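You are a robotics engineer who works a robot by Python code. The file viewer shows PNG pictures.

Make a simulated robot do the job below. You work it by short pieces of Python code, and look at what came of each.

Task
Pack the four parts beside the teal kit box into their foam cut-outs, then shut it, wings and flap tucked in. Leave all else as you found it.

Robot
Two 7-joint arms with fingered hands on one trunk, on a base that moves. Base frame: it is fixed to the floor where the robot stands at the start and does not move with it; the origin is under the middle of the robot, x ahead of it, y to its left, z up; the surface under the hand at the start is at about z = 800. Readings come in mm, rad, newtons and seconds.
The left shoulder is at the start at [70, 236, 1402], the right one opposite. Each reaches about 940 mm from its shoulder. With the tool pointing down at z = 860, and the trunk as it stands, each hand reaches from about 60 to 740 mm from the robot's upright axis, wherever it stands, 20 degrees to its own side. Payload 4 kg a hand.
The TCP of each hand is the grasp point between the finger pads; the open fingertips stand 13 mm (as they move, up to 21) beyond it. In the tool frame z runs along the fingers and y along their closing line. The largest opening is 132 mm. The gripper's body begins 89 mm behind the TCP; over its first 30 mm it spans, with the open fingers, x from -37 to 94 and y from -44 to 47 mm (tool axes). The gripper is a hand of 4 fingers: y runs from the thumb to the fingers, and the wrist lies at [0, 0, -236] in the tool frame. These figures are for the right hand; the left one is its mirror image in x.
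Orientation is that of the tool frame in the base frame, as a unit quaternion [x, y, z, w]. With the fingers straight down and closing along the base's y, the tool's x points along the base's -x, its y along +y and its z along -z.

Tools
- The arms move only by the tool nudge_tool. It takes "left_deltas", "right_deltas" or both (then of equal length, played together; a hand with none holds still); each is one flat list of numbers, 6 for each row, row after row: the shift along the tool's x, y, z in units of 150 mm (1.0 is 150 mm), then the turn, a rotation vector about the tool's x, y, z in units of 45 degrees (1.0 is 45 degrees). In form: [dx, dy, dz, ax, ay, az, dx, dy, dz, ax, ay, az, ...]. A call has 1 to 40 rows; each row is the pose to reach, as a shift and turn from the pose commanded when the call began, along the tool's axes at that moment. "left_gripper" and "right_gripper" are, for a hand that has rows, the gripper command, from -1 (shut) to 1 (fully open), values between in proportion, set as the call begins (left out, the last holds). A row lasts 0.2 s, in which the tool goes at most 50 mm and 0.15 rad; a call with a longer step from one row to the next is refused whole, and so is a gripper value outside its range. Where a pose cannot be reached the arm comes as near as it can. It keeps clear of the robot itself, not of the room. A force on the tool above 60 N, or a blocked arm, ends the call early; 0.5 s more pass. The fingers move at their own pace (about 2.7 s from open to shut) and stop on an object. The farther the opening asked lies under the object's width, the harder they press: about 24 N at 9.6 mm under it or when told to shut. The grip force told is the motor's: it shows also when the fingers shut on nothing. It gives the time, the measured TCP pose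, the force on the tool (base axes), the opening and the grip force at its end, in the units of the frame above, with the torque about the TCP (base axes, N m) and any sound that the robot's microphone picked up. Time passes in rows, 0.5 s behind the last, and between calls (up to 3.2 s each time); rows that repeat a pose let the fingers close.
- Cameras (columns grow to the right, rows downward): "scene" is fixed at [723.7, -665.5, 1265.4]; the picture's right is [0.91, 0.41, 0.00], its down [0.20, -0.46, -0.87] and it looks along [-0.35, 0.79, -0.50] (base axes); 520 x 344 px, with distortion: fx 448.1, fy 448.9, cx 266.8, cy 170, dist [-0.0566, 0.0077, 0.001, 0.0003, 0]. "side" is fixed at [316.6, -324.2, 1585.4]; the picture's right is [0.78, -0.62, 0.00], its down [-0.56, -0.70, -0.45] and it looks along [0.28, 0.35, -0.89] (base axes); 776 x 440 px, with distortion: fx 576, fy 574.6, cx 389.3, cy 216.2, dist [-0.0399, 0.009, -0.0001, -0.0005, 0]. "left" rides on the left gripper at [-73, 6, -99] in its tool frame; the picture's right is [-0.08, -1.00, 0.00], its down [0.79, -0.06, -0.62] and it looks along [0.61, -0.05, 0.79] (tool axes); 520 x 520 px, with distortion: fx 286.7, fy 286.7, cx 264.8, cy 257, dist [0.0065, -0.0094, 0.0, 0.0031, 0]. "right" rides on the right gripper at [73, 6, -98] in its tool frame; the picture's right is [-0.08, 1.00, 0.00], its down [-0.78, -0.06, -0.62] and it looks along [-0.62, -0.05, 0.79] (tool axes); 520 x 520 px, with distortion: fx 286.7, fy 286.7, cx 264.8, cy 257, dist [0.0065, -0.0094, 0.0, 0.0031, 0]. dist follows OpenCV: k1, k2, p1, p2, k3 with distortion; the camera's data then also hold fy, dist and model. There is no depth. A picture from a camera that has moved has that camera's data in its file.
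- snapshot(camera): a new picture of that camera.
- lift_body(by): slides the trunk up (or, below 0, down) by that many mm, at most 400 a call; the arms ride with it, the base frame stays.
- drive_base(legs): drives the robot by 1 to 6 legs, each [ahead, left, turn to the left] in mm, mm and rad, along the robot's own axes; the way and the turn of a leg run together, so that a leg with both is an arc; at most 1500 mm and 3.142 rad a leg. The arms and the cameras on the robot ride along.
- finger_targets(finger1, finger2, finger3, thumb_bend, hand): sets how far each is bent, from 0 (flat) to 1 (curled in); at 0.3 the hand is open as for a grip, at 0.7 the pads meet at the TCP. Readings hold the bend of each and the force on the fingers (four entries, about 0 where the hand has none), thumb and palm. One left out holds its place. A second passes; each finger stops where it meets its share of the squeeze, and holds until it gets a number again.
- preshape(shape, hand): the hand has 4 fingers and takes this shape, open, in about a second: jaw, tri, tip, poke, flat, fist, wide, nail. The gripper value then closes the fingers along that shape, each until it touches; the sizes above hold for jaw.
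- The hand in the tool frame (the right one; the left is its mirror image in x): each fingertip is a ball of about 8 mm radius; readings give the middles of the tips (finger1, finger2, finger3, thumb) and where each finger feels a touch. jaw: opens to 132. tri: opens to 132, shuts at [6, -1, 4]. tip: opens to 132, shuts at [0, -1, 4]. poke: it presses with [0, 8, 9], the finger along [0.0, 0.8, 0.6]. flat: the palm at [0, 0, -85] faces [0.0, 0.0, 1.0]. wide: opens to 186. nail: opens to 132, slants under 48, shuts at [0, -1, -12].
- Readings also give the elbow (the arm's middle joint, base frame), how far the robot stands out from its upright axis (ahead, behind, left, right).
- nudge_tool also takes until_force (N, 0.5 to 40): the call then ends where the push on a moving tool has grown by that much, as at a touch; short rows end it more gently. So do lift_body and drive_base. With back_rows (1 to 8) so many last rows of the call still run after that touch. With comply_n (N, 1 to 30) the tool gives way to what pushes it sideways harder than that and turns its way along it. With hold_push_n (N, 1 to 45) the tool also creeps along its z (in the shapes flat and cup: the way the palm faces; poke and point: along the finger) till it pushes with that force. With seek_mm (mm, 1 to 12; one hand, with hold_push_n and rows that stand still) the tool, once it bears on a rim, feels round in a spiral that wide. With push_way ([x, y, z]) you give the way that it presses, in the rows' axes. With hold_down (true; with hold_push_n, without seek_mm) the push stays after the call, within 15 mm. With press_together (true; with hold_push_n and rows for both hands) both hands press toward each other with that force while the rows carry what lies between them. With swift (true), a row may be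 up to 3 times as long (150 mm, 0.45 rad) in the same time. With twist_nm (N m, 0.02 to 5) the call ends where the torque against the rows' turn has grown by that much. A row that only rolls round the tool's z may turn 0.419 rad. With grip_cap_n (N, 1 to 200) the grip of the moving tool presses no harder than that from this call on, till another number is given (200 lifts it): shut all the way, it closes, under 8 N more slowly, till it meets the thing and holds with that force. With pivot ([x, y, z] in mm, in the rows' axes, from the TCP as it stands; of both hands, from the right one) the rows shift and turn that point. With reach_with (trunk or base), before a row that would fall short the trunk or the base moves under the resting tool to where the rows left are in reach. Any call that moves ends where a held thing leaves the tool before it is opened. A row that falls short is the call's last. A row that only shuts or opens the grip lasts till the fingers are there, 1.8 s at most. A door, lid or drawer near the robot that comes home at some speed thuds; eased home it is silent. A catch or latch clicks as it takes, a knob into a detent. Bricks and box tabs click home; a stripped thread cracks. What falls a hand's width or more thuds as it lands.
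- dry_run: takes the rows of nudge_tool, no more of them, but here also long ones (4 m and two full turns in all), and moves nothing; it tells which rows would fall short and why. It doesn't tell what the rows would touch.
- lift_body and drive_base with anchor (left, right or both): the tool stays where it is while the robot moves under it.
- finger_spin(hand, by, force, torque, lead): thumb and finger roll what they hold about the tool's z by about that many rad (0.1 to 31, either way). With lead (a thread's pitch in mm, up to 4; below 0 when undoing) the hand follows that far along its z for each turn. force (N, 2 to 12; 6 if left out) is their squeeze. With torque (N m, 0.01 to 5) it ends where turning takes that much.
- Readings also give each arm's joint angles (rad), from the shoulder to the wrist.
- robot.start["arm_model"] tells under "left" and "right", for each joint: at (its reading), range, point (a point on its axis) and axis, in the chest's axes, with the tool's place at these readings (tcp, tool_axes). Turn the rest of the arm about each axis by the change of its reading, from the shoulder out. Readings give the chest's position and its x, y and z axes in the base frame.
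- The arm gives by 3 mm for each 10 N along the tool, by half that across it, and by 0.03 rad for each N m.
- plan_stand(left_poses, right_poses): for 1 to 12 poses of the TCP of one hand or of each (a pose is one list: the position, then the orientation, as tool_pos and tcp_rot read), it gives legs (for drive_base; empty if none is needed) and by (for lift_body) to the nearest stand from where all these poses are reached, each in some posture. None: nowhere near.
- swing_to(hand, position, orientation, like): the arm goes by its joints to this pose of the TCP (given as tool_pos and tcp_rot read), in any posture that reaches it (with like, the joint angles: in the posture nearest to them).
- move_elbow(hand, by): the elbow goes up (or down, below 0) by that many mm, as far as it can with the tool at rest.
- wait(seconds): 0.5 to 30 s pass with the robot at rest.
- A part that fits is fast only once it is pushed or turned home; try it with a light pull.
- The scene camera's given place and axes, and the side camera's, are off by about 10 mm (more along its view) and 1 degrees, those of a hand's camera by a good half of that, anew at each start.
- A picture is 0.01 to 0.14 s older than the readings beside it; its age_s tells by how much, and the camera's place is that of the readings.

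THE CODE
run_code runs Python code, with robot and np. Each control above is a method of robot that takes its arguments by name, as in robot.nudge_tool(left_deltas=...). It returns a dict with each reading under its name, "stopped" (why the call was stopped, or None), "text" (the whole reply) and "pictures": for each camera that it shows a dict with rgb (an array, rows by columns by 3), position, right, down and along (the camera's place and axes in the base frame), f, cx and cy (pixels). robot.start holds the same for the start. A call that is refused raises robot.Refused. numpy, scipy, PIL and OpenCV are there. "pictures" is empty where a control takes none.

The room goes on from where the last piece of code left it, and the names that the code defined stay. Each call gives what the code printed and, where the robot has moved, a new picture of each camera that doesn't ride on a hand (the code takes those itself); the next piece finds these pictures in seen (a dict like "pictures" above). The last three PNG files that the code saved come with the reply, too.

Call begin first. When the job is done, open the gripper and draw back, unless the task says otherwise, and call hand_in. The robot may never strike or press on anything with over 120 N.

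Request:
begin()

```text
The code runs in /workdir/runs/start0.
clock: 0.0
left_tool_pos: [545.4, 43.9, 936.0]
left_tcp_rot: [0.001, 1.0, -0.001, -0.001]
left_force: [-0.2, 0.8, -0.1]
left_ft_torque: [-0.01, 0.0, 0.05]
left_width: 131.8
left_grip_force: 0.0
left_shape: jaw
left_bend: [0.3, 0.3, 0.3, 0.3]
left_finger forces: [0.0, 0.1, 0.0, 0.0, 0.0, 0.1]
left_fingertips: [[-22.5, 73.9, 4.6], [0.4, 73.6, 4.9], [23.9, 73.8, 4.4], [-0.9, -75.7, 3.5]]
left_joint angles: [0.389, -0.089, -0.483, 1.494, 0.326, -1.895, 1.742]
left_elbow: [226.1, 190.2, 1093.7]
right_tool_pos: [481.2, -307.3, 945.4]
right_tcp_rot: [0.0, 1.0, 0.0, -0.002]
right_force: [0.8, -0.1, -0.2]
right_ft_torque: [-0.02, 0.02, 0.01]
right_width: 132.1
right_grip_force: 0.0
right_shape: jaw
right_bend: [0.3, 0.3, 0.3, 0.3]
right_finger forces: [0.0, 0.0, 0.1, 0.0, 0.0, 0.0]
right_fingertips: [[22.3, 74.3, 4.6], [0.1, 73.6, 4.7], [-23.4, 74.6, 5.5], [0.7, -74.6, 4.1]]
right_joint angles: [0.133, -0.014, 0.213, 1.878, -0.098, -2.005, -1.693]
right_elbow: [143.4, -235.7, 1059.4]
trunk travel left (down, up): [-881.0, 59.0]
robot x, y, heading: [-0.9, 1.2, -0.001]
stands out: [646.0, 288.0, 297.0, 393.0]
chest position: [4.1, -0.1, 1400.8]
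chest axes: [[1.0, 0.0, -0.0029], [0.0, 1.0, 0.0007], [0.0029, -0.0007, 1.0]]
at 0 s; pictures: scene, side
```

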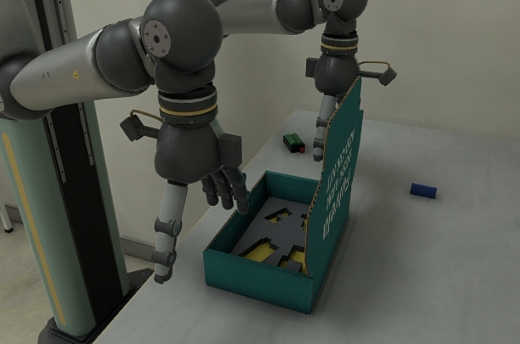

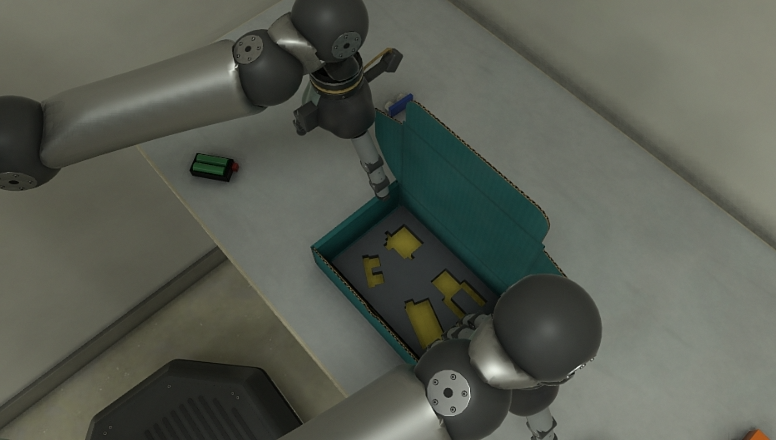

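```python
import numpy as np, cv2, json
from PIL import Image
print(robot.start.keys())
for k,v in robot.start.items():
    if k not in('pictures','text'): print(k, v)
for c,p in robot.start['pictures'].items():
    print(c,{k:(v if k!='rgb' else v.shape) for k,v in p.items()})
a=robot.snapshot(camera='left'); b=robot.snapshot(camera='right')
print(a.keys())
pa=a['pictures']['left']; pb=b['pictures']['right']
print({k:(v if k!='rgb' else v.shape) for k,v in pa.items()})
Image.fromarray(np.hstack([pa['rgb'],pb['rgb']])).resize((2080,1040),Image.LANCZOS).save('h.png')
p=robot.start['pictures']
Image.fromarray(p['scene']['rgb']).resize((1560,1032),Image.LANCZOS).save('sc.png')
Image.fromarray(p['side']['rgb']).resize((1552,880),Image.LANCZOS).save('sd.png')
```

```text
dict_keys(['stopped', 'text', 'clock', 'left_tool_pos', 'left_tcp_rot', 'left_force', 'left_ft_torque', 'left_width', 'left_grip_force', 'left_shape', 'left_bend', 'left_finger forces', 'left_fingertips', 'left_joint angles', 'left_elbow', 'right_tool_pos', 'right_tcp_rot', 'right_force', 'right_ft_torque', 'right_width', 'right_grip_force', 'right_shape', 'right_bend', 'right_finger forces', 'right_fingertips', 'right_joint angles', 'right_elbow', 'trunk travel left (down, up)', 'robot x, y, heading', 'stands out', 'chest position', 'chest axes', 'pictures', 'arm_model'])
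stopped None
clock 0.0
left_tool_pos [545.4, 43.9, 936.0]
left_tcp_rot [0.001, 1.0, -0.001, -0.001]
left_force [-0.2, 0.8, -0.1]
left_ft_torque [-0.01, 0.0, 0.05]
left_width 131.8
left_grip_force 0.0
left_shape jaw
left_bend [0.3, 0.3, 0.3, 0.3]
left_finger forces [0.0, 0.1, 0.0, 0.0, 0.0, 0.1]
left_fingertips [[-22.5, 73.9, 4.6], [0.4, 73.6, 4.9], [23.9, 73.8, 4.4], [-0.9, -75.7, 3.5]]
left_joint angles [0.389, -0.089, -0.483, 1.494, 0.326, -1.895, 1.742]
left_elbow [226.1, 190.2, 1093.7]
right_tool_pos [481.2, -307.3, 945.4]
right_tcp_rot [0.0, 1.0, 0.0, -0.002]
right_force [0.8, -0.1, -0.2]
right_ft_torque [-0.02, 0.02, 0.01]
right_width 132.1
right_grip_force 0.0
right_shape jaw
right_bend [0.3, 0.3, 0.3, 0.3]
right_finger forces [0.0, 0.0, 0.1, 0.0, 0.0, 0.0]
right_fingertips [[22.3, 74.3, 4.6], [0.1, 73.6, 4.7], [-23.4, 74.6, 5.5], [0.7, -74.6, 4.1]]
right_joint angles [0.133, -0.014, 0.213, 1.878, -0.098, -2.005, -1.693]
right_elbow [143.4, -235.7, 1059.4]
trunk travel left (down, up) [-881.0, 59.0]
robot x, y, heading [-0.9, 1.2, -0.001]
stands out [646.0, 288.0, 297.0, 393.0]
chest position [4.1, -0.1, 1400.8]
chest axes [[1.0, 0.0, -0.0029], [0.0, 1.0, 0.0007], [0.0029, -0.0007, 1.0]]
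arm_model {'left': {'at': [0.38921, -0.08971, -0.48363, 1.4947, 0.32638, -1.8949, 1.74166], 'range': [[-1.15192, 2.96706], [-0.40143, 2.56563], [-2.56563, 2.56563], [0.03491, 2.51327], [-1.46608, 1.46608], [-2.00713, 2.00713], [-3.00197, 3.00197]], 'point': [[65.9, 163.2, 0.4], [65.9, 236.4, 0.3], [105.6, 227.0, -95.6], [223.3, 190.6, -307.5], [465.5, 57.6, -251.5], [538.7, 45.0, -226.2], [538.9, 45.0, -281.2]], 'axis': [[0.0, -1.0, 0.0007], [0.9241, 0.0003, 0.3821], [-0.3806, 0.0902, 0.9203], [-0.46, -0.8818, -0.1038], [-0.3185, 0.0548, 0.9464], [-0.1701, -0.9854, -0.0002], [-0.005, 0.0006, 1.0]], 'slides': [False, False, False, False, False, False, False], 'tcp': [539.8, 44.8, -462.5], 'tool_axes': [[-1.0, 0.0, -0.005], [0.0, 1.0, -0.0006], [0.005, -0.0006, -1.0]]}, 'right': {'at': [0.13317, -0.01361, 0.21363, 1.87728, -0.09774, -2.00451, -1.6921], 'range': [[-1.15192, 2.96706], [-0.40143, 2.56563], [-2.56563, 2.56563], [0.03491, 2.51327], [-1.46608, 1.46608], [-2.00713, 2.00713], [-3.00197, 3.00197]], 'point': [[65.9, -161.3, 0.6], [65.9, -234.6, 0.6], [80.0, -233.2, -102.6], [143.4, -236.7, -339.4], [403.9, -296.0, -249.4], [474.5, -304.6, -216.0], [474.7, -304.7, -271.0]], 'axis': [[0.0, -1.0, 0.0007], [-0.9907, -0.0001, -0.1358], [0.1357, 0.0129, -0.9907], [-0.2082, -0.9772, -0.0413], [0.4216, -0.0516, -0.9053], [-0.1212, -0.9926, 0.0001], [0.0049, -0.0007, -1.0]], 'slides': [False, False, False, False, False, False, False], 'tcp': [475.6, -304.8, -452.4], 'tool_axes': [[-1.0, 0.0001, -0.0049], [0.0001, 1.0, -0.0007], [0.0049, -0.0007, -1.0]]}}
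scene {'position': array([ 723.7, -665.5, 1265.4]), 'right': array([0.9128, 0.4084, 0.    ]), 'down': array([ 0.2039, -0.4556, -0.8665]), 'along': array([-0.3539,  0.7909, -0.4992]), 'f': 448.1, 'cx': 266.8, 'cy': 170.0, 'fy': 448.9, 'dist': array([-0.0566,  0.0077,  0.001 ,  0.0003,  0.    ]), 'model': 'radial', 'age_s': 0.079, 'rgb': (344, 520, 3)}
right {'position': array([ 408.4, -300. , 1044.1]), 'right': array([ 0.0772,  0.997 , -0.0011]), 'down': array([ 0.7854, -0.0602,  0.616 ]), 'along': array([ 0.6141, -0.0483, -0.7877]), 'f': 286.7, 'cx': 264.8, 'cy': 257.0, 'fy': 286.7, 'dist': array([ 0.0065, -0.0094,  0.    ,  0.0031,  0.    ]), 'model': 'radial', 'age_s': 0.046, 'rgb': (520, 520, 3)}
left {'position': array([ 620.5,   51.3, 1033.7]), 'right': array([ 7.850e-02, -9.969e-01, -4.000e-04]), 'down': array([-0.7841, -0.062 ,  0.6175]), 'along': array([-0.6156, -0.0481, -0.7866]), 'f': 286.7, 'cx': 264.8, 'cy': 257.0, 'fy': 286.7, 'dist': array([ 0.0065, -0.0094,  0.    ,  0.0031,  0.    ]), 'model': 'radial', 'age_s': 0.026, 'rgb': (520, 520, 3)}
side {'position': array([ 316.6, -324.2, 1585.4]), 'right': array([ 0.7809, -0.6246,  0.    ]), 'down': array([-0.5565, -0.6957, -0.4543]), 'along': array([ 0.2838,  0.3548, -0.8909]), 'f': 576.0, 'cx': 389.3, 'cy': 216.2, 'fy': 574.6, 'dist': array([-0.0399,  0.009 , -0.0001, -0.0005,  0.    ]), 'model': 'radial', 'age_s': 0.056, 'rgb': (440, 776, 3)}
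dict_keys(['stopped', 'text', 'taken', 'pictures'])
{'position': array([ 620.5,   51.3, 1033.7]), 'right': array([ 7.850e-02, -9.969e-01, -4.000e-04]), 'down': array([-0.7841, -0.062 ,  0.6175]), 'along': array([-0.6156, -0.0481, -0.7866]), 'f': 286.7, 'cx': 264.8, 'cy': 257.0, 'fy': 286.7, 'dist': array([ 0.0065, -0.0094,  0.    ,  0.0031,  0.    ]), 'model': 'radial', 'age_s': 0.026, 'rgb': (520, 520, 3)}
at 0 s; pictures: sc.png, sd.png
```

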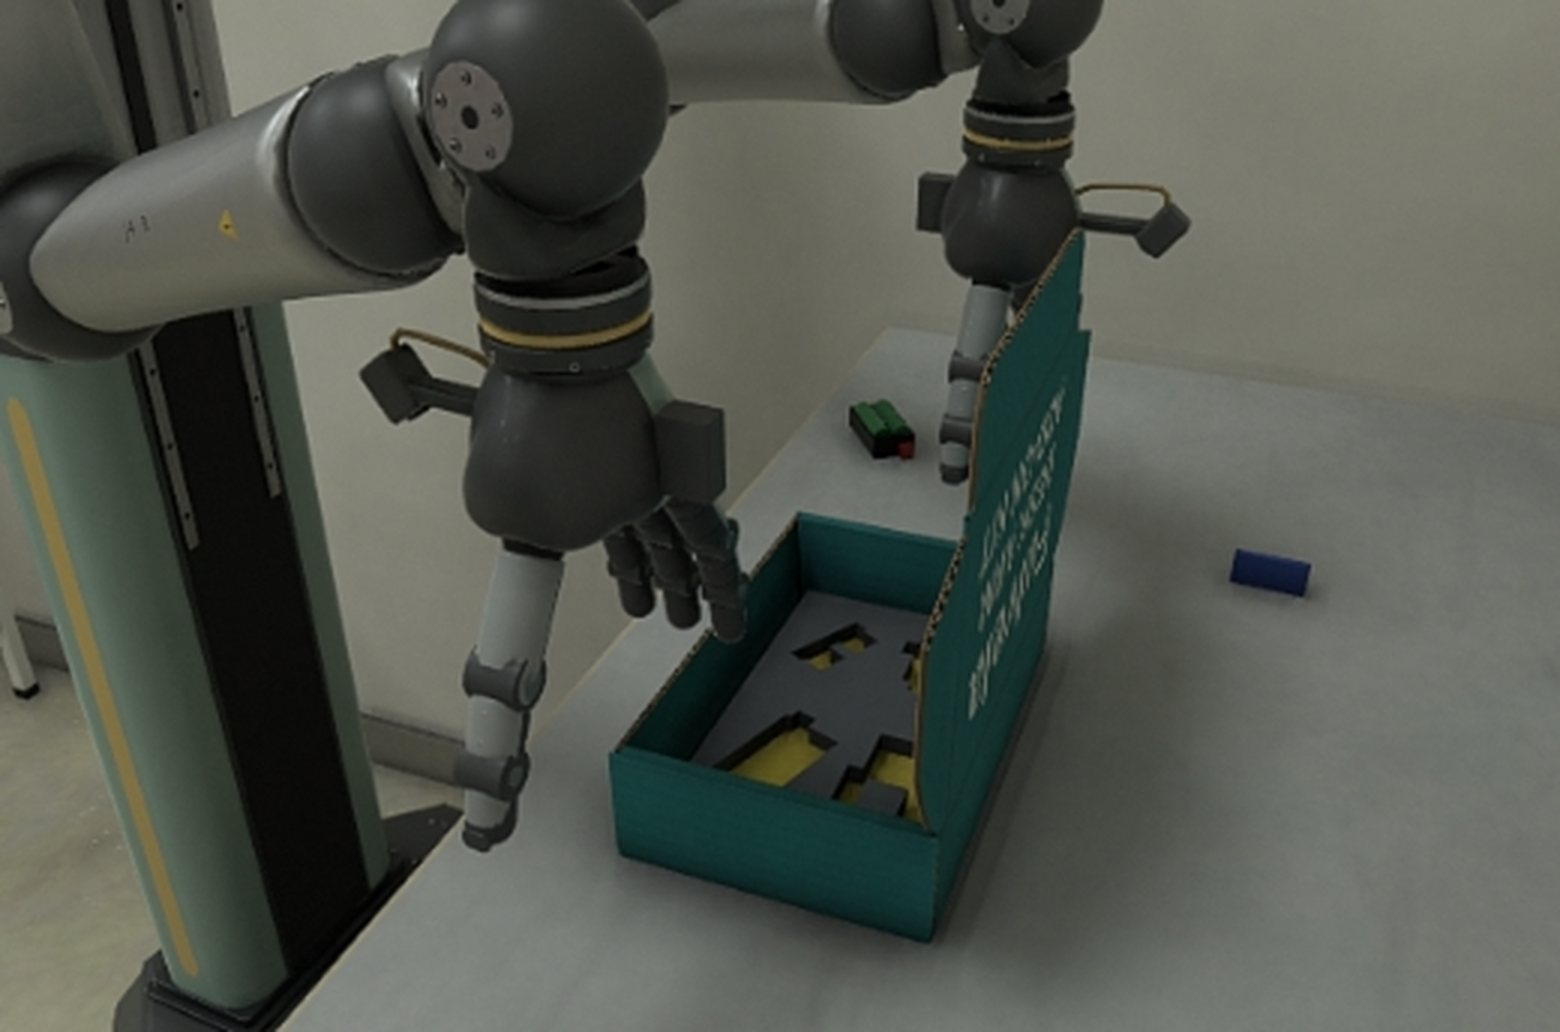

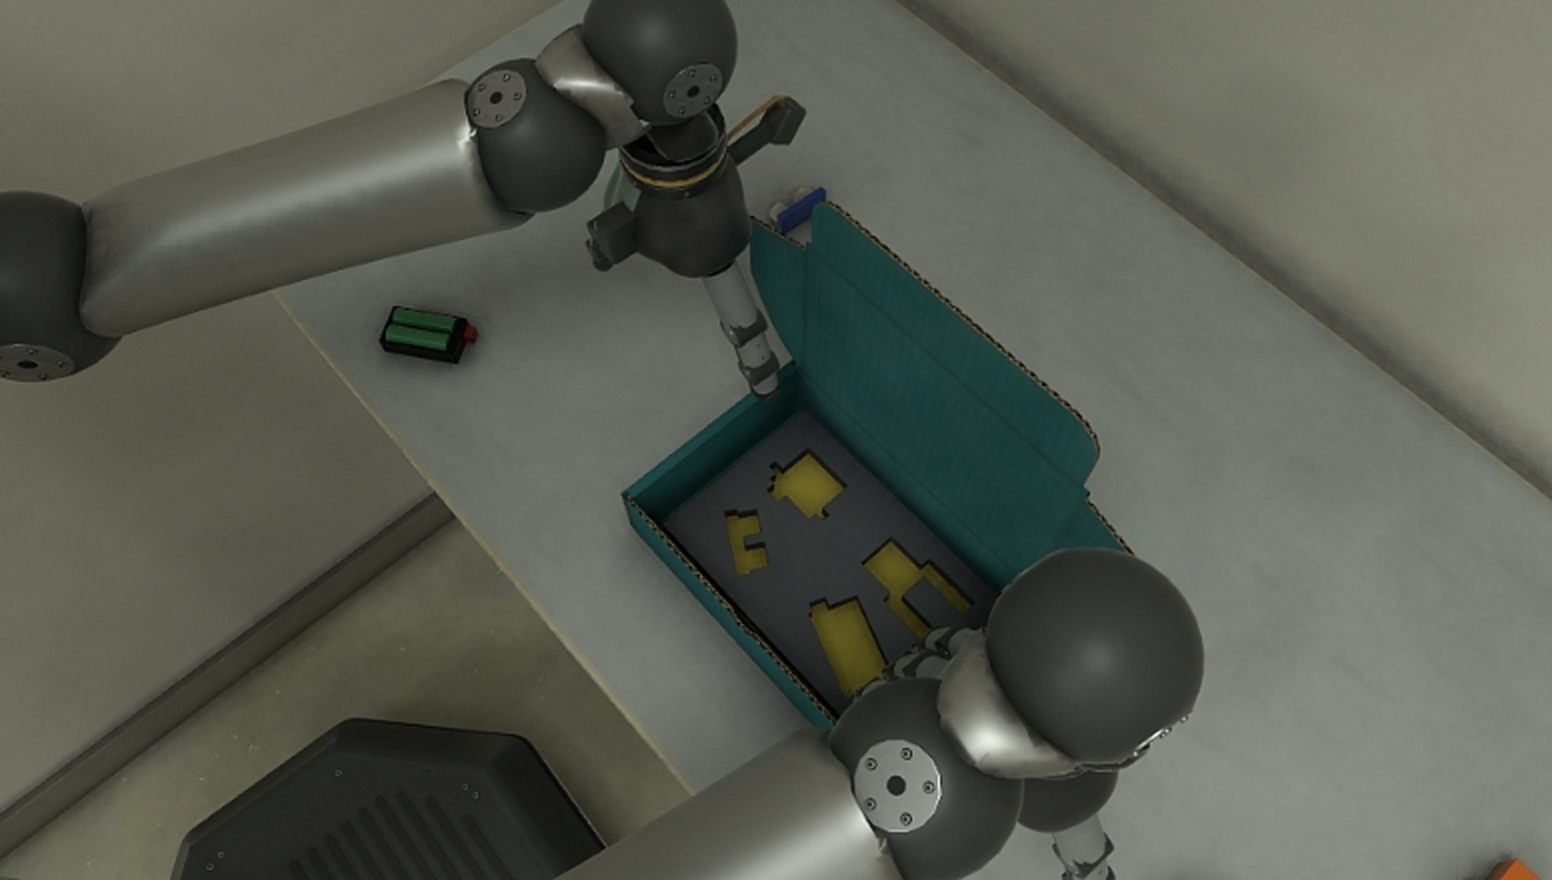

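View /workdir/runs/start0/h.png

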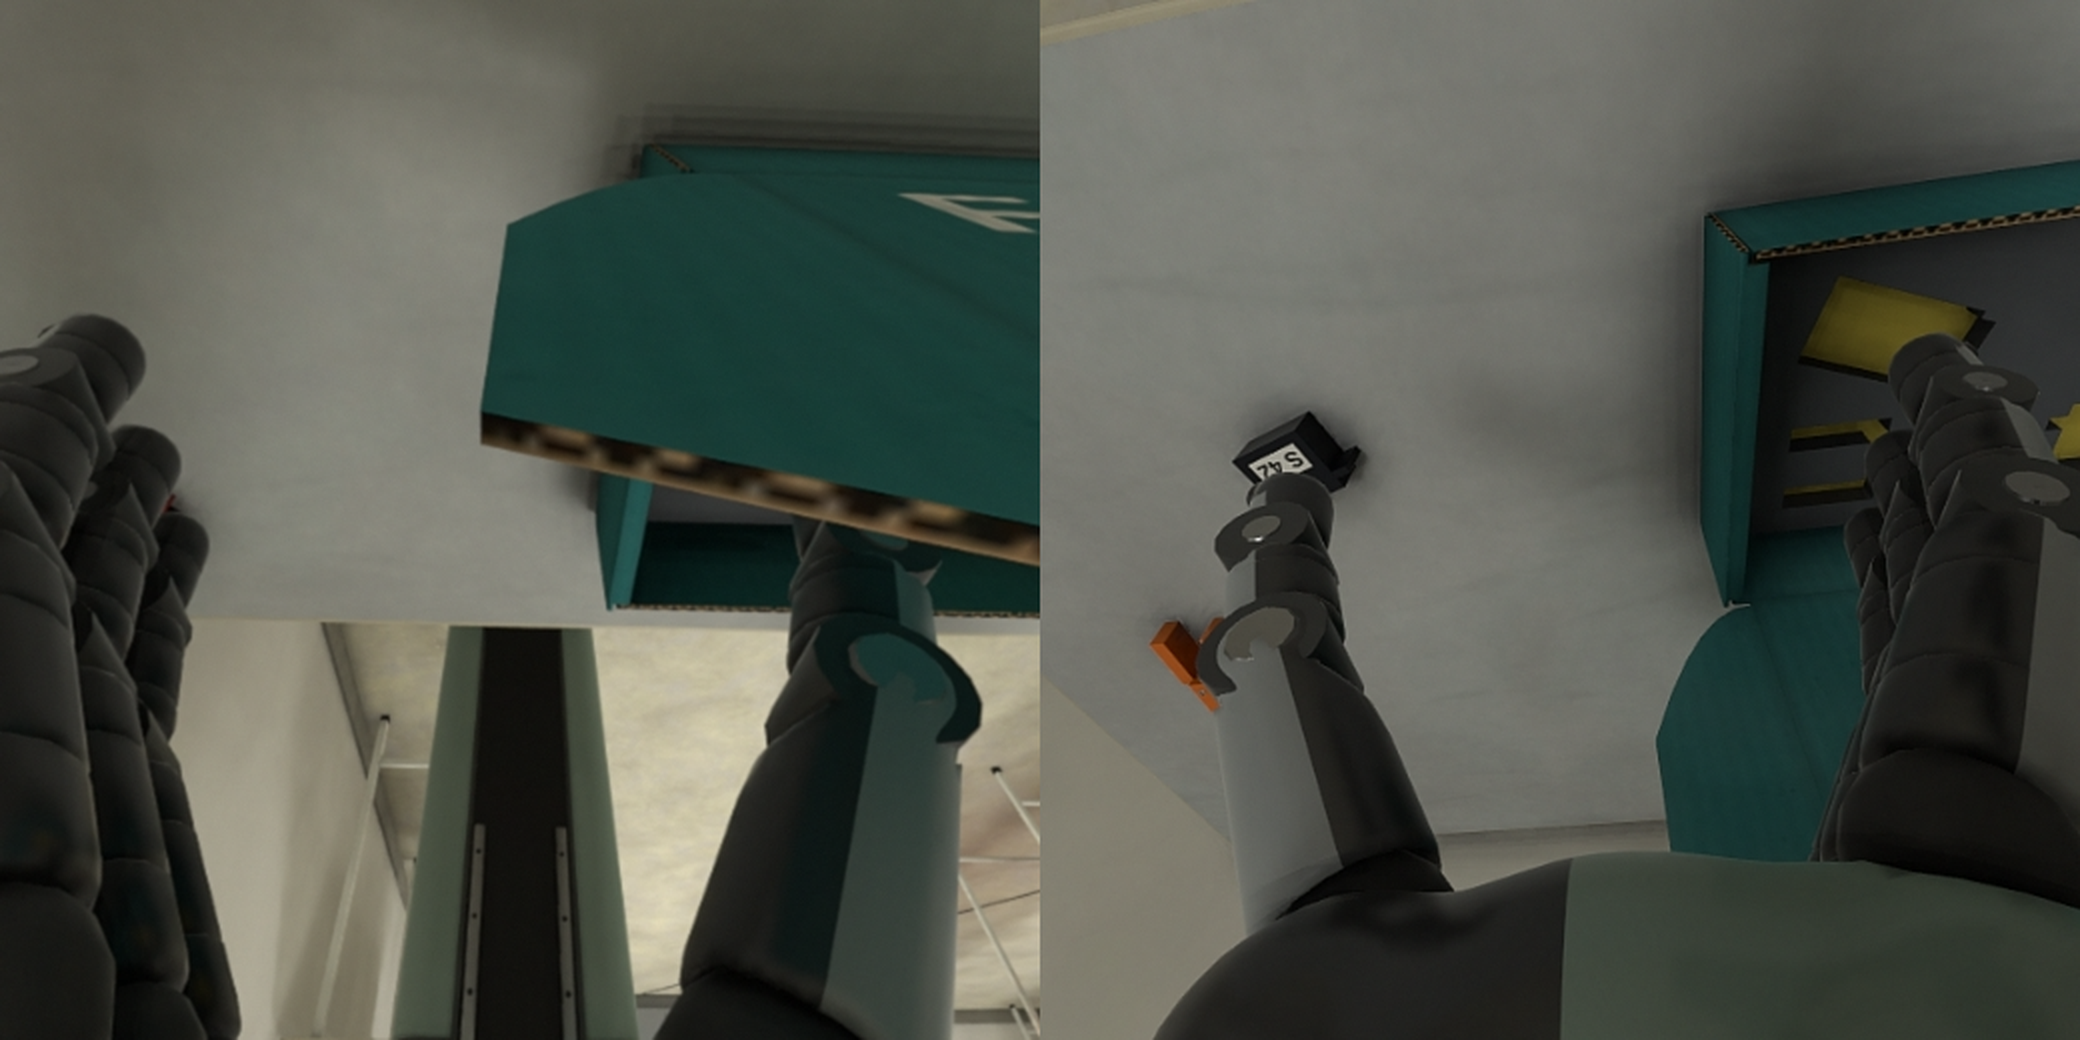

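```python
from scipy.spatial.transform import Rotation as Rot
def K(p): return np.array([[p['f'],0,p['cx']],[0,p.get('fy',p['f']),p['cy']],[0,0,1.]])
def Rc(p):
    M=np.array([p['right'],p['down'],p['along']],float)
    U,S,Vt=np.linalg.svd(M); return U@Vt
def ray(p,u,v):
    n=cv2.undistortPoints(np.array([[[u,v]]],float),K(p),np.array(p['dist'],float))[0,0]
    d=Rc(p).T@np.array([n[0],n[1],1.]); return np.array(p['position'],float),d/np.linalg.norm(d)
def onz(p,u,v,z):
    o,d=ray(p,u,v); return o+d*(z-o[2])/d[2]
def proj(p,X):
    X=np.atleast_2d(np.array(X,float)); Xc=(X-p['position'])@Rc(p).T
    uv,_=cv2.projectPoints(Xc,np.zeros(3),np.zeros(3),K(p),np.array(p['dist'],float)); return uv[:,0,:]
def tri(*obs):
    A=np.zeros((3,3));b=np.zeros(3);rs=[]
    for p,u,v in obs:
        o,d=ray(p,u,v);M=np.eye(3)-np.outer(d,d);A+=M;b+=M@o;rs.append((o,M))
    X=np.linalg.solve(A,b); return X.round(1),[round(float(np.linalg.norm(M@(X-o))),1) for o,M in rs]
np.set_printoptions(suppress=True,precision=3,linewidth=160)
S0=robot.start['pictures']['scene'];D0=robot.start['pictures']['side'];L0=pa;R0=pb
print('front-left top',tri((S0,800/3,513/3),(D0,624/2,494/2),(L0,612/2,607/2)))
print('front-right top',tri((S0,612/3,754/3),(R0,(1752-1040)/2,260/2)))
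print('front-right bottom',tri((S0,620/3,853/3),(R0,(1708-1040)/2,214/2)))
print('back-right top',tri((S0,937/3,836/3),(R0,(1730-1040)/2,604/2)))
print('back-right bot',onz(S0,931/3,940/3,800), onz(R0,(1701-1040)/2,520/2,800))
print('back-left bot',onz(L0,645/2,146/2,800),onz(S0,1045/3,645/3,800))
print('wing L tip',tri((S0,1090/3,332/3),(D0,752/2,217/2),(L0,482/2,425/2)))
print('flap L top',tri((S0,1080/3,230/3),(D0,826/2,203/2)))
print('batt',tri((S0,882/3,420/3),(D0,422/2,328/2)))
print('blue',tri((S0,1270/3,556/3),(D0,801/2,203/2)))
print('servo',onz(R0,(1290-1040)/2,455/2,815))
print('orange',onz(R0,(1180-1040)/2,650/2,815),onz(D0,1515/2,870/2,815))
```

```text
front-left top (array([431. ,  -3.8, 851.1]), [5.3, 5.2, 4.1])
front-right top (array([ 453. , -256.7,  862.2]), [8.3, 8.3])
front-right bottom (array([ 452.4, -257.1,  799. ]), [7.8, 7.8])
back-right top (array([ 604.1, -246.5,  860.6]), [5.4, 5.4])
back-right bot [ 604.368 -255.622  800.   ] [ 608.285 -244.114  800.   ]
back-left bot [601.154  10.33  800.   ] [591.116 -14.746 800.   ]
wing L tip (array([589.2,  51.8, 976.5]), [6.6, 6.6, 2.5])
flap L top (array([ 591.8,  -20. , 1058.3]), [6.0, 6.0])
batt (array([396.6, 237.2, 799.2]), [6.4, 6.4])
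blue (array([706.7, 137.6, 809.3]), [7.7, 7.7])
servo [ 541.8   -442.745  815.   ]
orange [ 676.092 -566.175  815.   ] [ 733.257 -557.834  815.   ]
at 0 s; pictures: none, as the robot has not moved
```

```python
ST={'r':robot.start}
def upd(r):
    if 'left_tool_pos' in r: ST['r']=r
    return r
def pose(h):
    r=ST['r']; return np.array(r[h+'_tool_pos'],float),Rot.from_quat(r[h+'_tcp_rot'])
def show(r=None,hs=('left','right')):
    r=r or ST['r']
    print('t',r['clock'],'stopped',r['stopped'])
    for h in hs:
        R=Rot.from_quat(r[h+'_tcp_rot']).as_matrix()
        print(' ',h,r[h+'_tool_pos'],'y',R[:,1].round(3),'z',R[:,2].round(3),'F',r[h+'_force'],'w',r[h+'_width'],'g',r[h+'_grip_force'],'q',r[h+'_joint angles'])
def Rdown(yaw_deg):
    # tool z down, tool y along base y turned by yaw
    return Rot.from_euler('z',yaw_deg,degrees=True)*Rot.from_quat([0,1,0,0])
def Ryz(y,z):
    z=np.array(z,float);z/=np.linalg.norm(z);y=np.array(y,float);y-=z*(y@z);y/=np.linalg.norm(y)
    return Rot.from_matrix(np.column_stack([np.cross(y,z),y,z]))
def rows_for(h,wps,step=35,astep=0.12,n=None):
    p0,R0_=pose(h); rows=[];pp,RR=p0,R0_
    for i,(p,R) in enumerate(wps):
        p=pp if p is None else np.array(p,float); R=RR if R is None else R
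        rv=(RR.inv()*R).as_rotvec()
        k=n[i] if n is not None else max(1,int(np.ceil(max(np.linalg.norm(p-pp)/step,np.linalg.norm(rv)/astep))))
        for j in range(1,k+1):
            q=pp+(p-pp)*j/k; Q=RR*Rot.from_rotvec(rv*j/k)
            rows.append(np.r_[R0_.inv().apply(q-p0)/150,(R0_.inv()*Q).as_rotvec()/(np.pi/4)])
        pp,RR=p,R
    return np.array(rows)
def go(h,p=None,R=None,step=35,astep=0.12,grip=None,wps=None,hold=0,quiet=False,**kw):
    rows=rows_for(h,wps or [(p,R)],step,astep)
    rows=np.vstack([rows]+[rows[-1:]]*hold)
    assert len(rows)<=40,len(rows)
    a={h+'_deltas':rows.ravel().tolist()}
    if grip is not None:a[h+'_gripper']=float(grip)
    r=upd(robot.nudge_tool(**a,**kw))
    if not quiet or r['stopped']: show(r,(h,))
    return r
def dry(h,p=None,R=None,wps=None):
    rows=rows_for(h,wps or [(p,R)],60,0.2)
    r=robot.dry_run(**{h+'_deltas':rows.ravel().tolist()}); print(r['text']); return r
def snap(c): return robot.snapshot(camera=c)['pictures'][c]
def save(p,name,s=2,box=None,gain=1.0):
    im=p['rgb'] if isinstance(p,dict) else p
    if box: im=im[box[1]:box[3],box[0]:box[2]]
    im=cv2.resize(im,None,fx=s,fy=s,interpolation=cv2.INTER_CUBIC)
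    if gain!=1: im=np.clip(255*(im/255.)**(1/gain),0,255).astype(np.uint8)
    Image.fromarray(im).save(name)
r=go('left',[535,150,960])
print(r['text'])
dry('left',[520,200,1050])
dry('right',[470,-400,1050])
```

```text
t 2.0 stopped None
  left [534.5, 147.4, 959.4] y [ 0.002  1.    -0.   ] z [-0.002  0.    -1.   ] F [0.0, -0.4, 0.0] w 131.8 g 0.1 q [0.314, 0.035, -0.319, 1.7, 0.307, -2.007, 1.585]
clock: 2.0
left_tool_pos: [534.5, 147.4, 959.4]
left_tcp_rot: [0.001, 1.0, 0.0, -0.001]
left_force: [0.0, -0.4, 0.0]
left_ft_torque: [0.01, -0.02, 0.02]
left_width: 131.8
left_grip_force: 0.1
left_shape: jaw
left_bend: [0.3, 0.3, 0.3, 0.3]
left_finger forces: [0.1, 0.0, 0.0, 0.1, 0.0, 0.0]
left_fingertips: [[-22.5, 73.9, 4.6], [0.4, 73.6, 4.9], [23.9, 73.8, 4.4], [-0.9, -75.7, 3.5]]
left_joint angles: [0.314, 0.035, -0.319, 1.7, 0.307, -2.007, 1.585]
left_elbow: [204.9, 235.6, 1081.5]
right_tool_pos: [480.9, -307.1, 945.5]
right_tcp_rot: [0.0, 1.0, 0.0, -0.002]
right_force: [-0.3, -0.8, -0.1]
right_ft_torque: [0.01, 0.01, -0.02]
right_width: 132.1
right_grip_force: 0.2
right_shape: jaw
right_bend: [0.3, 0.3, 0.3, 0.3]
right_finger forces: [0.1, 0.0, 0.0, 0.0, 0.1, 0.0]
right_fingertips: [[22.3, 74.3, 4.6], [0.1, 73.6, 4.7], [-23.4, 74.6, 5.5], [0.7, -74.6, 4.1]]
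right_joint angles: [0.134, -0.014, 0.215, 1.876, -0.098, -2.005, -1.693]
right_elbow: [143.4, -235.7, 1059.4]
left joints allow a turn about the tool's z of: [1.745, -1.396]
trunk travel left (down, up): [-881.0, 59.0]
robot x, y, heading: [-0.9, 1.2, -0.001]
stands out: [635.0, 288.0, 298.0, 393.0]
chest position: [4.0, 0.3, 1400.8]
chest axes: [[1.0, 0.0, -0.0029], [0.0, 1.0, 0.0004], [0.0029, -0.0004, 1.0]]
left hand would fall short: row 1, 2 (row 1: joint 6 at its end (1 is at the shoulder); short by 48.0 mm and 0.0 rad; another posture of the arm reaches the last pose; with reach_with the robot looks for a place from which the rows are in reach)
left fingertips at the last pose, as now bent (base frame): [[542.0, 277.0, 1046.0], [519.0, 277.0, 1046.0], [496.0, 277.0, 1046.0], [519.0, 127.0, 1047.0]]
right hand would fall short: row 1, 2, 3 (row 1: joint 6 at its end (1 is at the shoulder); short by 42.0 mm and 0.0 rad; another posture of the arm reaches the last pose; with reach_with the robot looks for a place from which the rows are in reach)
right fingertips at the last pose, as now bent (base frame): [[446.0, -324.0, 1046.0], [469.0, -324.0, 1046.0], [492.0, -324.0, 1046.0], [469.0, -473.0, 1047.0]]
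at 2 s; pictures: scene, side
```

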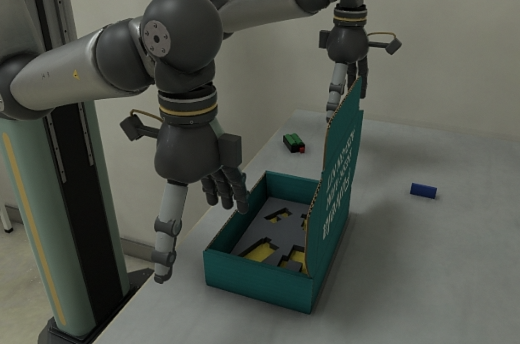

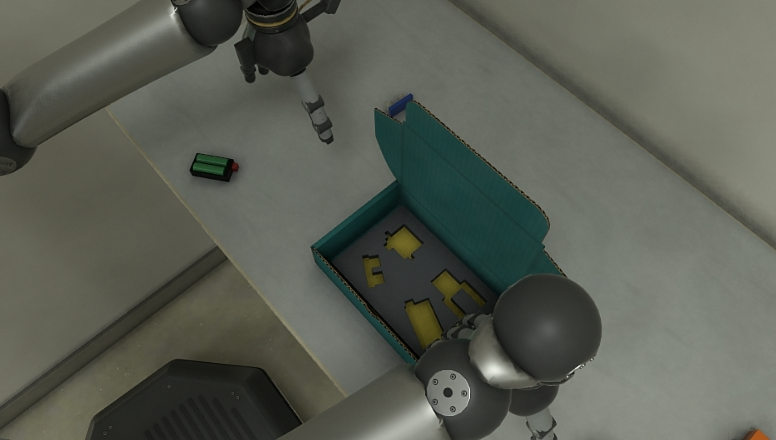

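```python
r=upd(robot.lift_body(by=50)); show()
r=upd(robot.move_elbow(hand='right',by=80)); show(); print(r['right_elbow'])
r=upd(robot.move_elbow(hand='left',by=80)); show(); print(r['left_elbow'])
r=go('right',[480,-470,1000])
print(r['text'])
```

```text
t 3.3 stopped None
  left [534.2, 147.5, 1009.5] y [ 0.002  1.    -0.   ] z [-0.002  0.    -1.   ] F [0.3, 0.2, -0.1] w 131.8 g 0.1 q [0.312, 0.031, -0.314, 1.702, 0.295, -2.007, 1.593]
  right [482.5, -306.0, 995.3] y [0. 1. 0.] z [-0.004  0.    -1.   ] F [-0.2, 0.0, -0.2] w 132.1 g 0.1 q [0.134, -0.014, 0.215, 1.878, -0.096, -2.007, -1.695]
t 3.7 stopped None
  left [534.6, 149.1, 1011.0] y [ 0.002  1.    -0.   ] z [-0.002  0.    -1.   ] F [0.0, -0.2, -0.1] w 131.8 g 0.1 q [0.312, 0.033, -0.312, 1.703, 0.295, -2.009, 1.592]
  right [480.9, -305.3, 995.4] y [0. 1. 0.] z [-0.004  0.    -1.   ] F [0.3, 0.7, -0.2] w 132.1 g 0.1 q [0.134, -0.014, 0.213, 1.876, -0.096, -2.007, -1.693]
[146.3, -239.3, 1112.2]
t 4.2 stopped None
  left [534.7, 149.2, 1010.9] y [ 0.002  1.    -0.   ] z [-0.002  0.    -1.   ] F [-0.1, 0.2, 0.1] w 131.8 g 0.1 q [0.312, 0.033, -0.312, 1.703, 0.295, -2.009, 1.592]
  right [480.9, -305.3, 995.4] y [0. 1. 0.] z [-0.004  0.    -1.   ] F [-0.2, -0.4, -0.3] w 132.1 g 0.0 q [0.134, -0.014, 0.213, 1.876, -0.096, -2.007, -1.693]
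[201.4, 236.5, 1126.5]
t 6.3 stopped None
  right [480.5, -470.0, 1002.5] y [0. 1. 0.] z [-0.004  0.    -1.   ] F [0.5, -0.7, -1.0] w 132.1 g 0.1 q [0.271, 0.105, 0.569, 1.693, -0.147, -1.981, -2.011]
clock: 6.3
left_tool_pos: [534.0, 147.1, 1010.4]
left_tcp_rot: [0.001, 1.0, 0.0, -0.001]
left_force: [0.5, -1.0, 0.0]
left_ft_torque: [0.02, 0.02, 0.01]
left_width: 131.8
left_grip_force: 0.1
left_shape: jaw
left_bend: [0.3, 0.3, 0.3, 0.3]
left_finger forces: [0.0, 0.1, 0.0, 0.1, 0.1, 0.0]
left_fingertips: [[-22.5, 73.9, 4.6], [0.4, 73.6, 4.9], [23.9, 73.8, 4.4], [-0.9, -75.7, 3.5]]
left_joint angles: [0.312, 0.033, -0.314, 1.703, 0.295, -2.009, 1.593]
left_elbow: [201.4, 236.5, 1126.5]
right_tool_pos: [480.5, -470.0, 1002.5]
right_tcp_rot: [0.0, 1.0, 0.0, -0.002]
right_force: [0.5, -0.7, -1.0]
right_ft_torque: [0.0, -0.04, -0.01]
right_width: 132.1
right_grip_force: 0.1
right_shape: jaw
right_bend: [0.3, 0.3, 0.3, 0.3]
right_finger forces: [0.1, 0.1, 0.0, 0.0, 0.0, 0.0]
right_fingertips: [[22.3, 74.3, 4.6], [0.1, 73.6, 4.7], [-23.4, 74.6, 5.5], [0.7, -74.6, 4.1]]
right_joint angles: [0.271, 0.105, 0.569, 1.693, -0.147, -1.981, -2.011]
right_elbow: [186.2, -287.6, 1127.0]
right joints allow a turn about the tool's z of: [5.411, -1.222]
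trunk travel left (down, up): [-931.0, 9.0]
robot x, y, heading: [-0.9, 1.2, -0.001]
stands out: [634.0, 288.0, 297.0, 558.0]
chest position: [4.0, -0.7, 1449.5]
chest axes: [[1.0, 0.0, -0.003], [0.0, 1.0, 0.0009], [0.003, -0.0009, 1.0]]
at 6 s; pictures: scene, side
```

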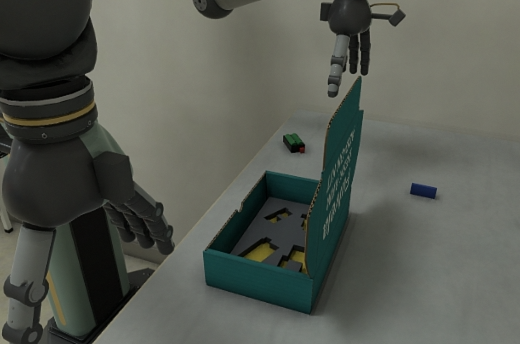

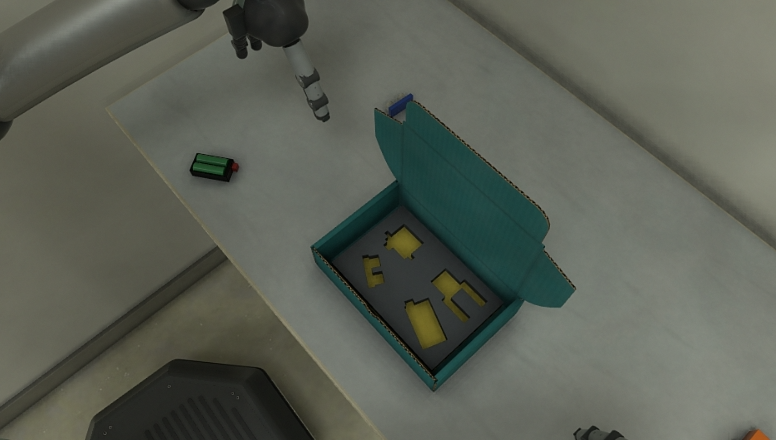

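```python
D1=seen['side'];S1=seen['scene']
save(D1,'a.png',4,(290,70,600,410),gain=1.5)
L1=snap('left');R1=snap('right')
save(np.hstack([L1['rgb'],R1['rgb']]),'b.png',2,gain=1.3)
save(S1,'c.png',4,(180,60,460,330),gain=1.5)
```

```text
at 6 s; pictures: a.png, c.png
```

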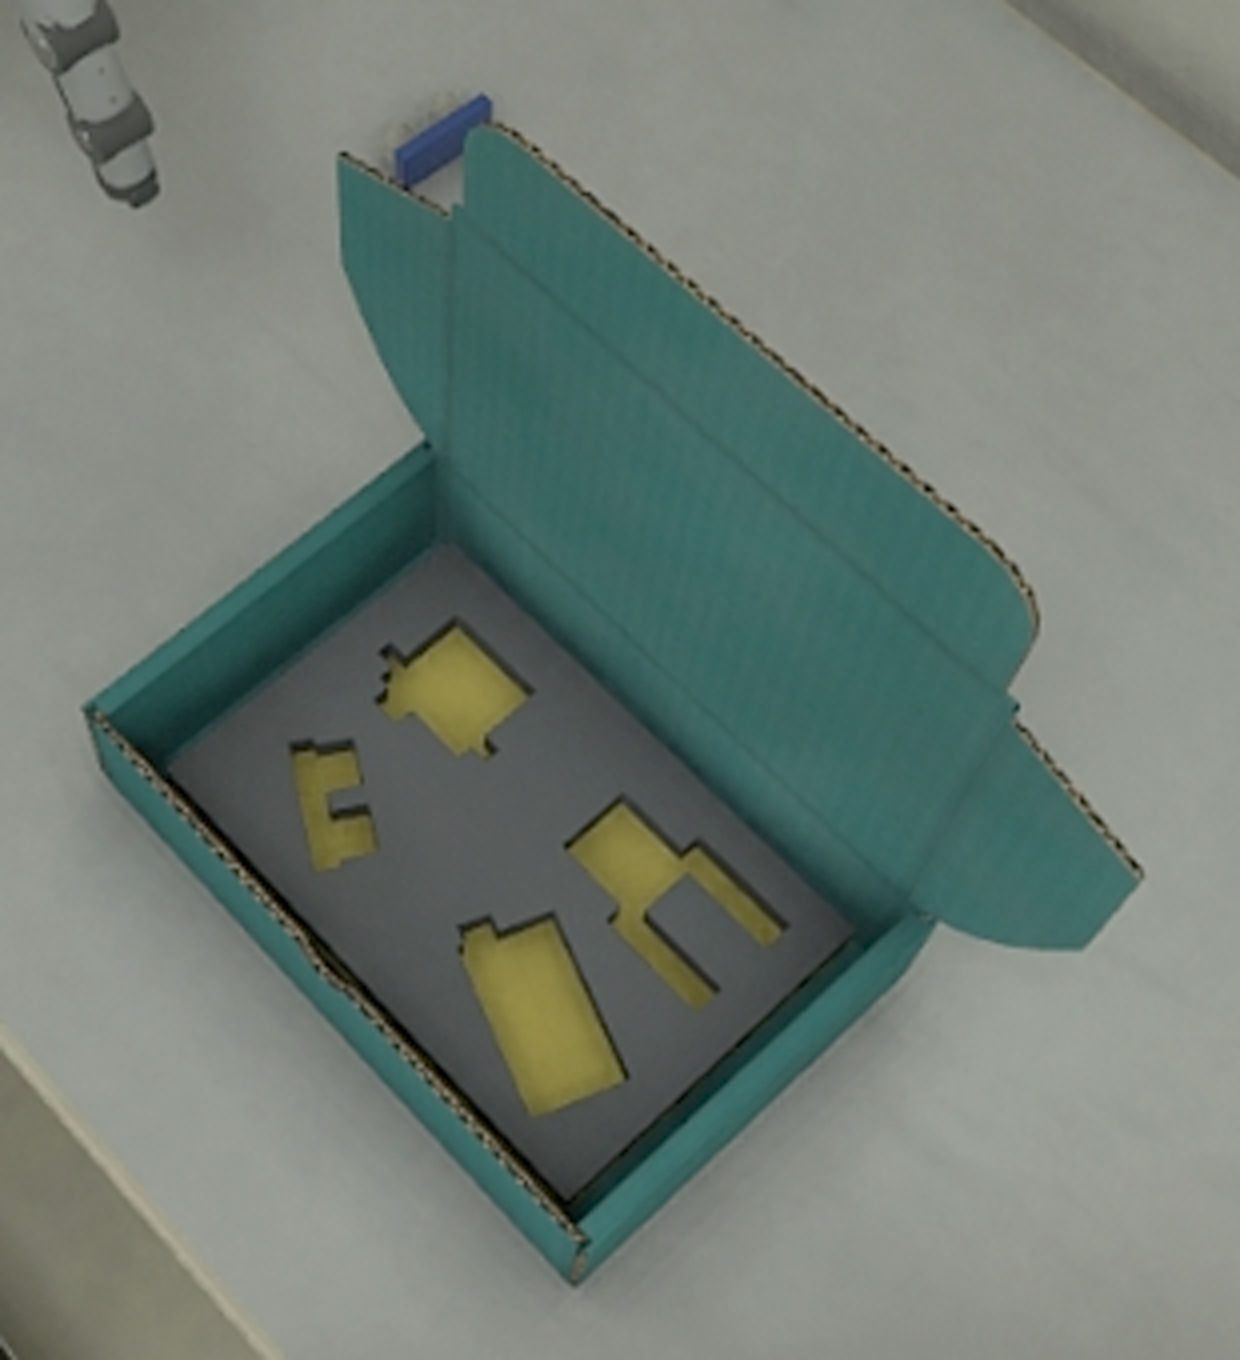

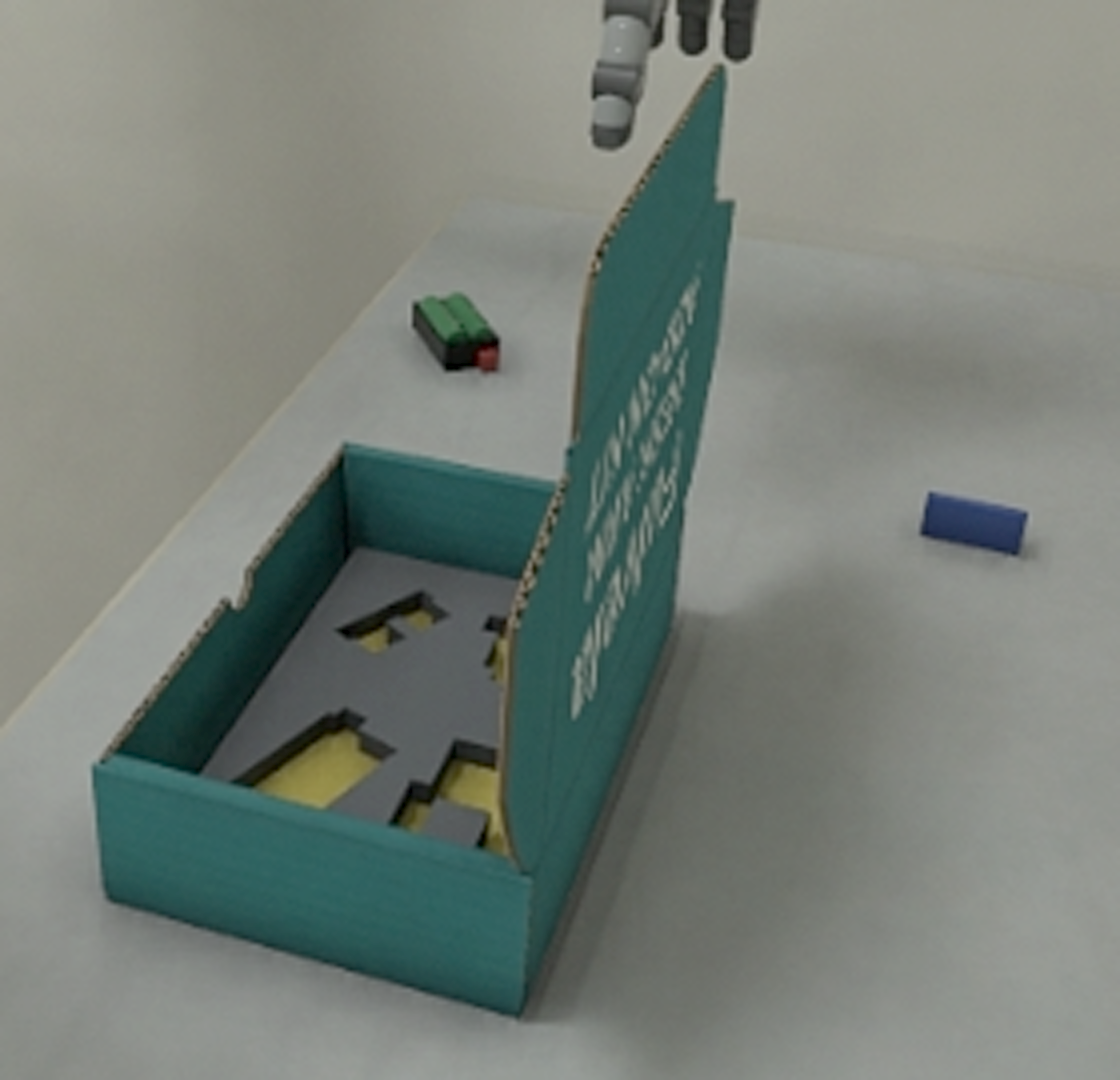

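View /workdir/runs/start0/b.png

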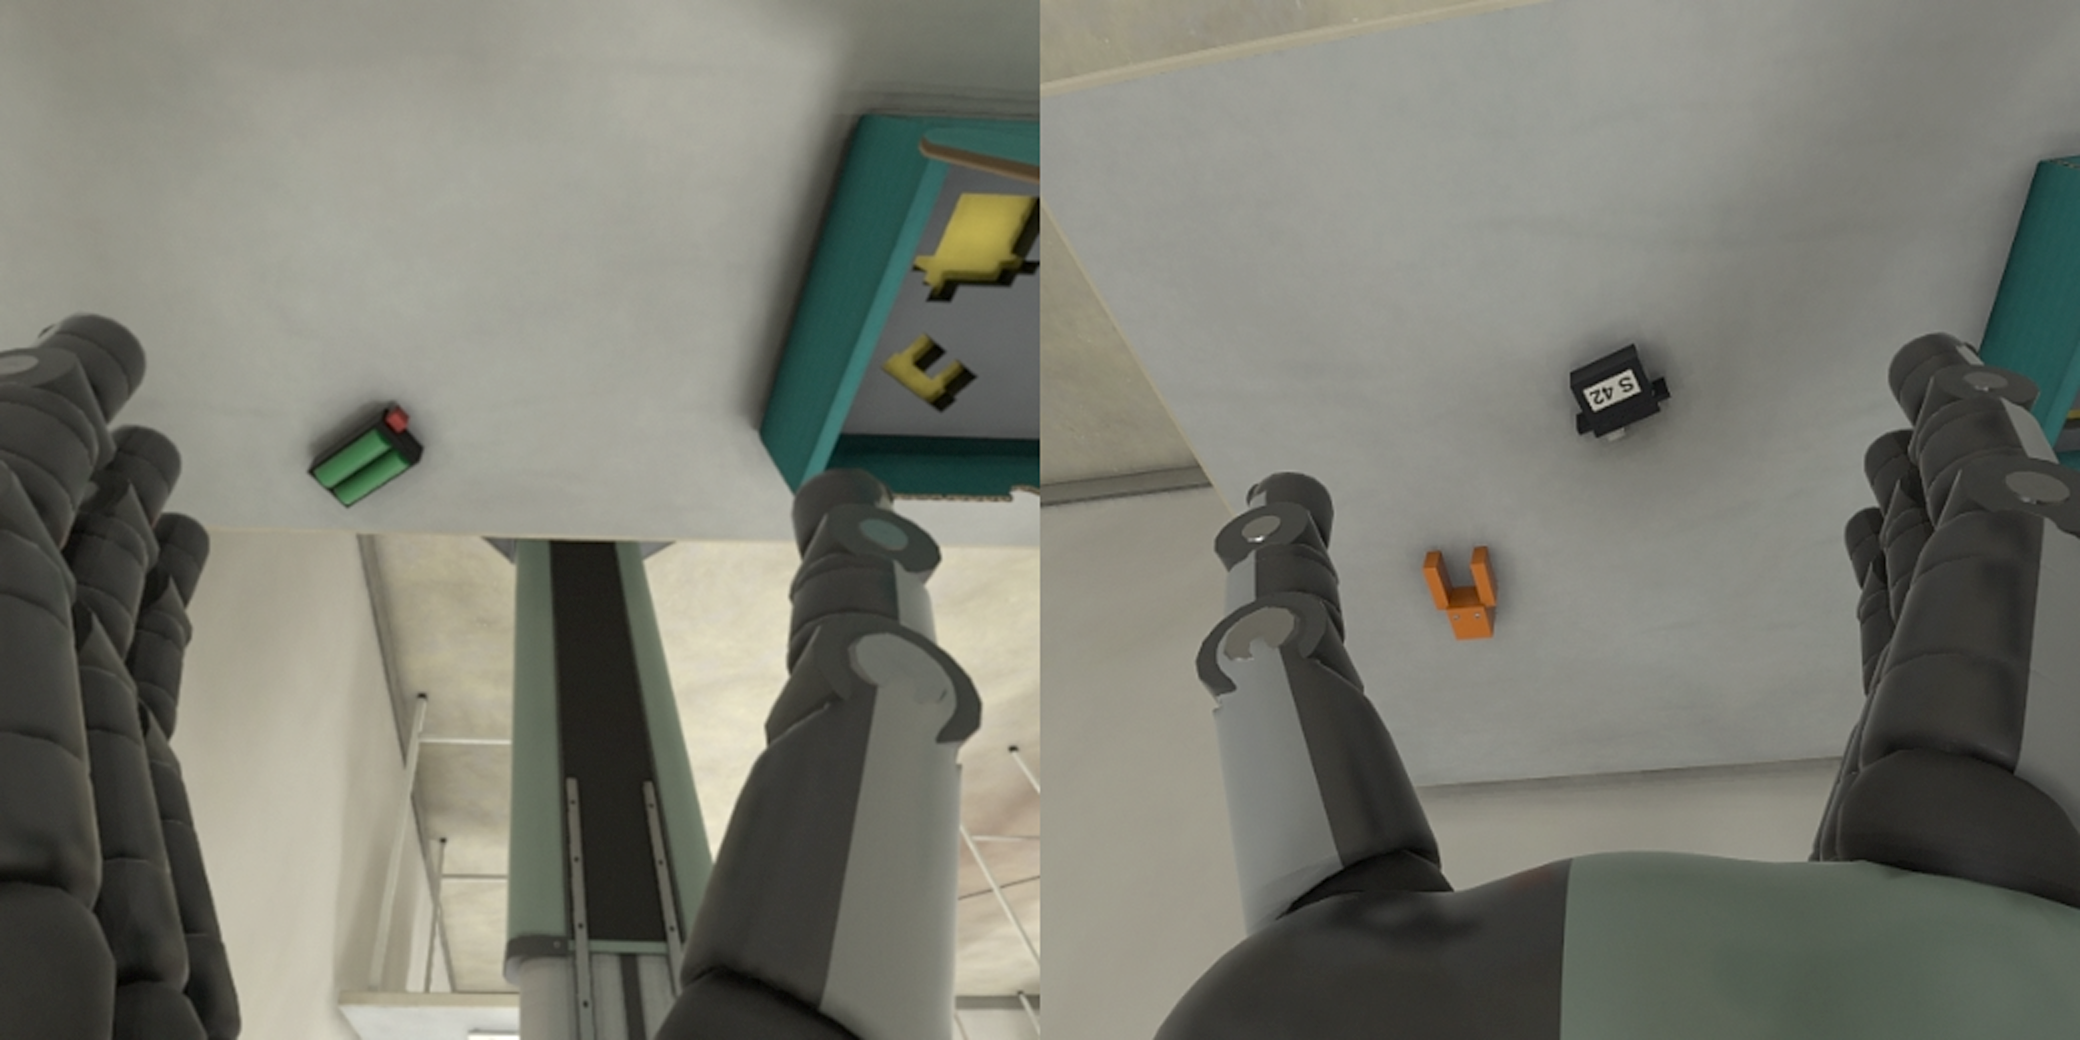

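```python
VIEWS=[]
def grab(h,tag=''):
    p=snap(h); pos,R=pose(h); p=dict(p); p['hand']=h; p['tp']=pos; p['tR']=R; p['tag']=tag; VIEWS.append(p); return p
def tilt(deg,axis='y'): return Rot.from_euler(axis,deg,degrees=True)
go('right',wps=[([470,-300,985],Rdown(0)),([480,-130,960],Rdown(0))])
grab('right','box')
go('right',[500,-130,900],Rdown(0)); grab('right','box')
save(np.hstack([VIEWS[0]['rgb'],VIEWS[1]['rgb']]),'a.png',1.5,gain=1.4)
```

```text
t 9.3 stopped None
  right [480.1, -130.2, 958.3] y [0. 1. 0.] z [ 0.008  0.    -1.   ] F [-0.3, -0.7, -0.8] w 132.1 g 0.1 q [0.099, -0.049, -0.218, 1.791, -0.087, -1.894, -1.267]
t 10.2 stopped None
  right [497.9, -131.1, 901.4] y [-0.     1.    -0.002] z [-0.006 -0.002 -1.   ] F [0.6, 0.0, 0.1] w 132.1 g 0.0 q [0.136, -0.042, -0.213, 1.592, -0.094, -1.737, -1.26]
at 10 s; pictures: scene, side, a.png
```

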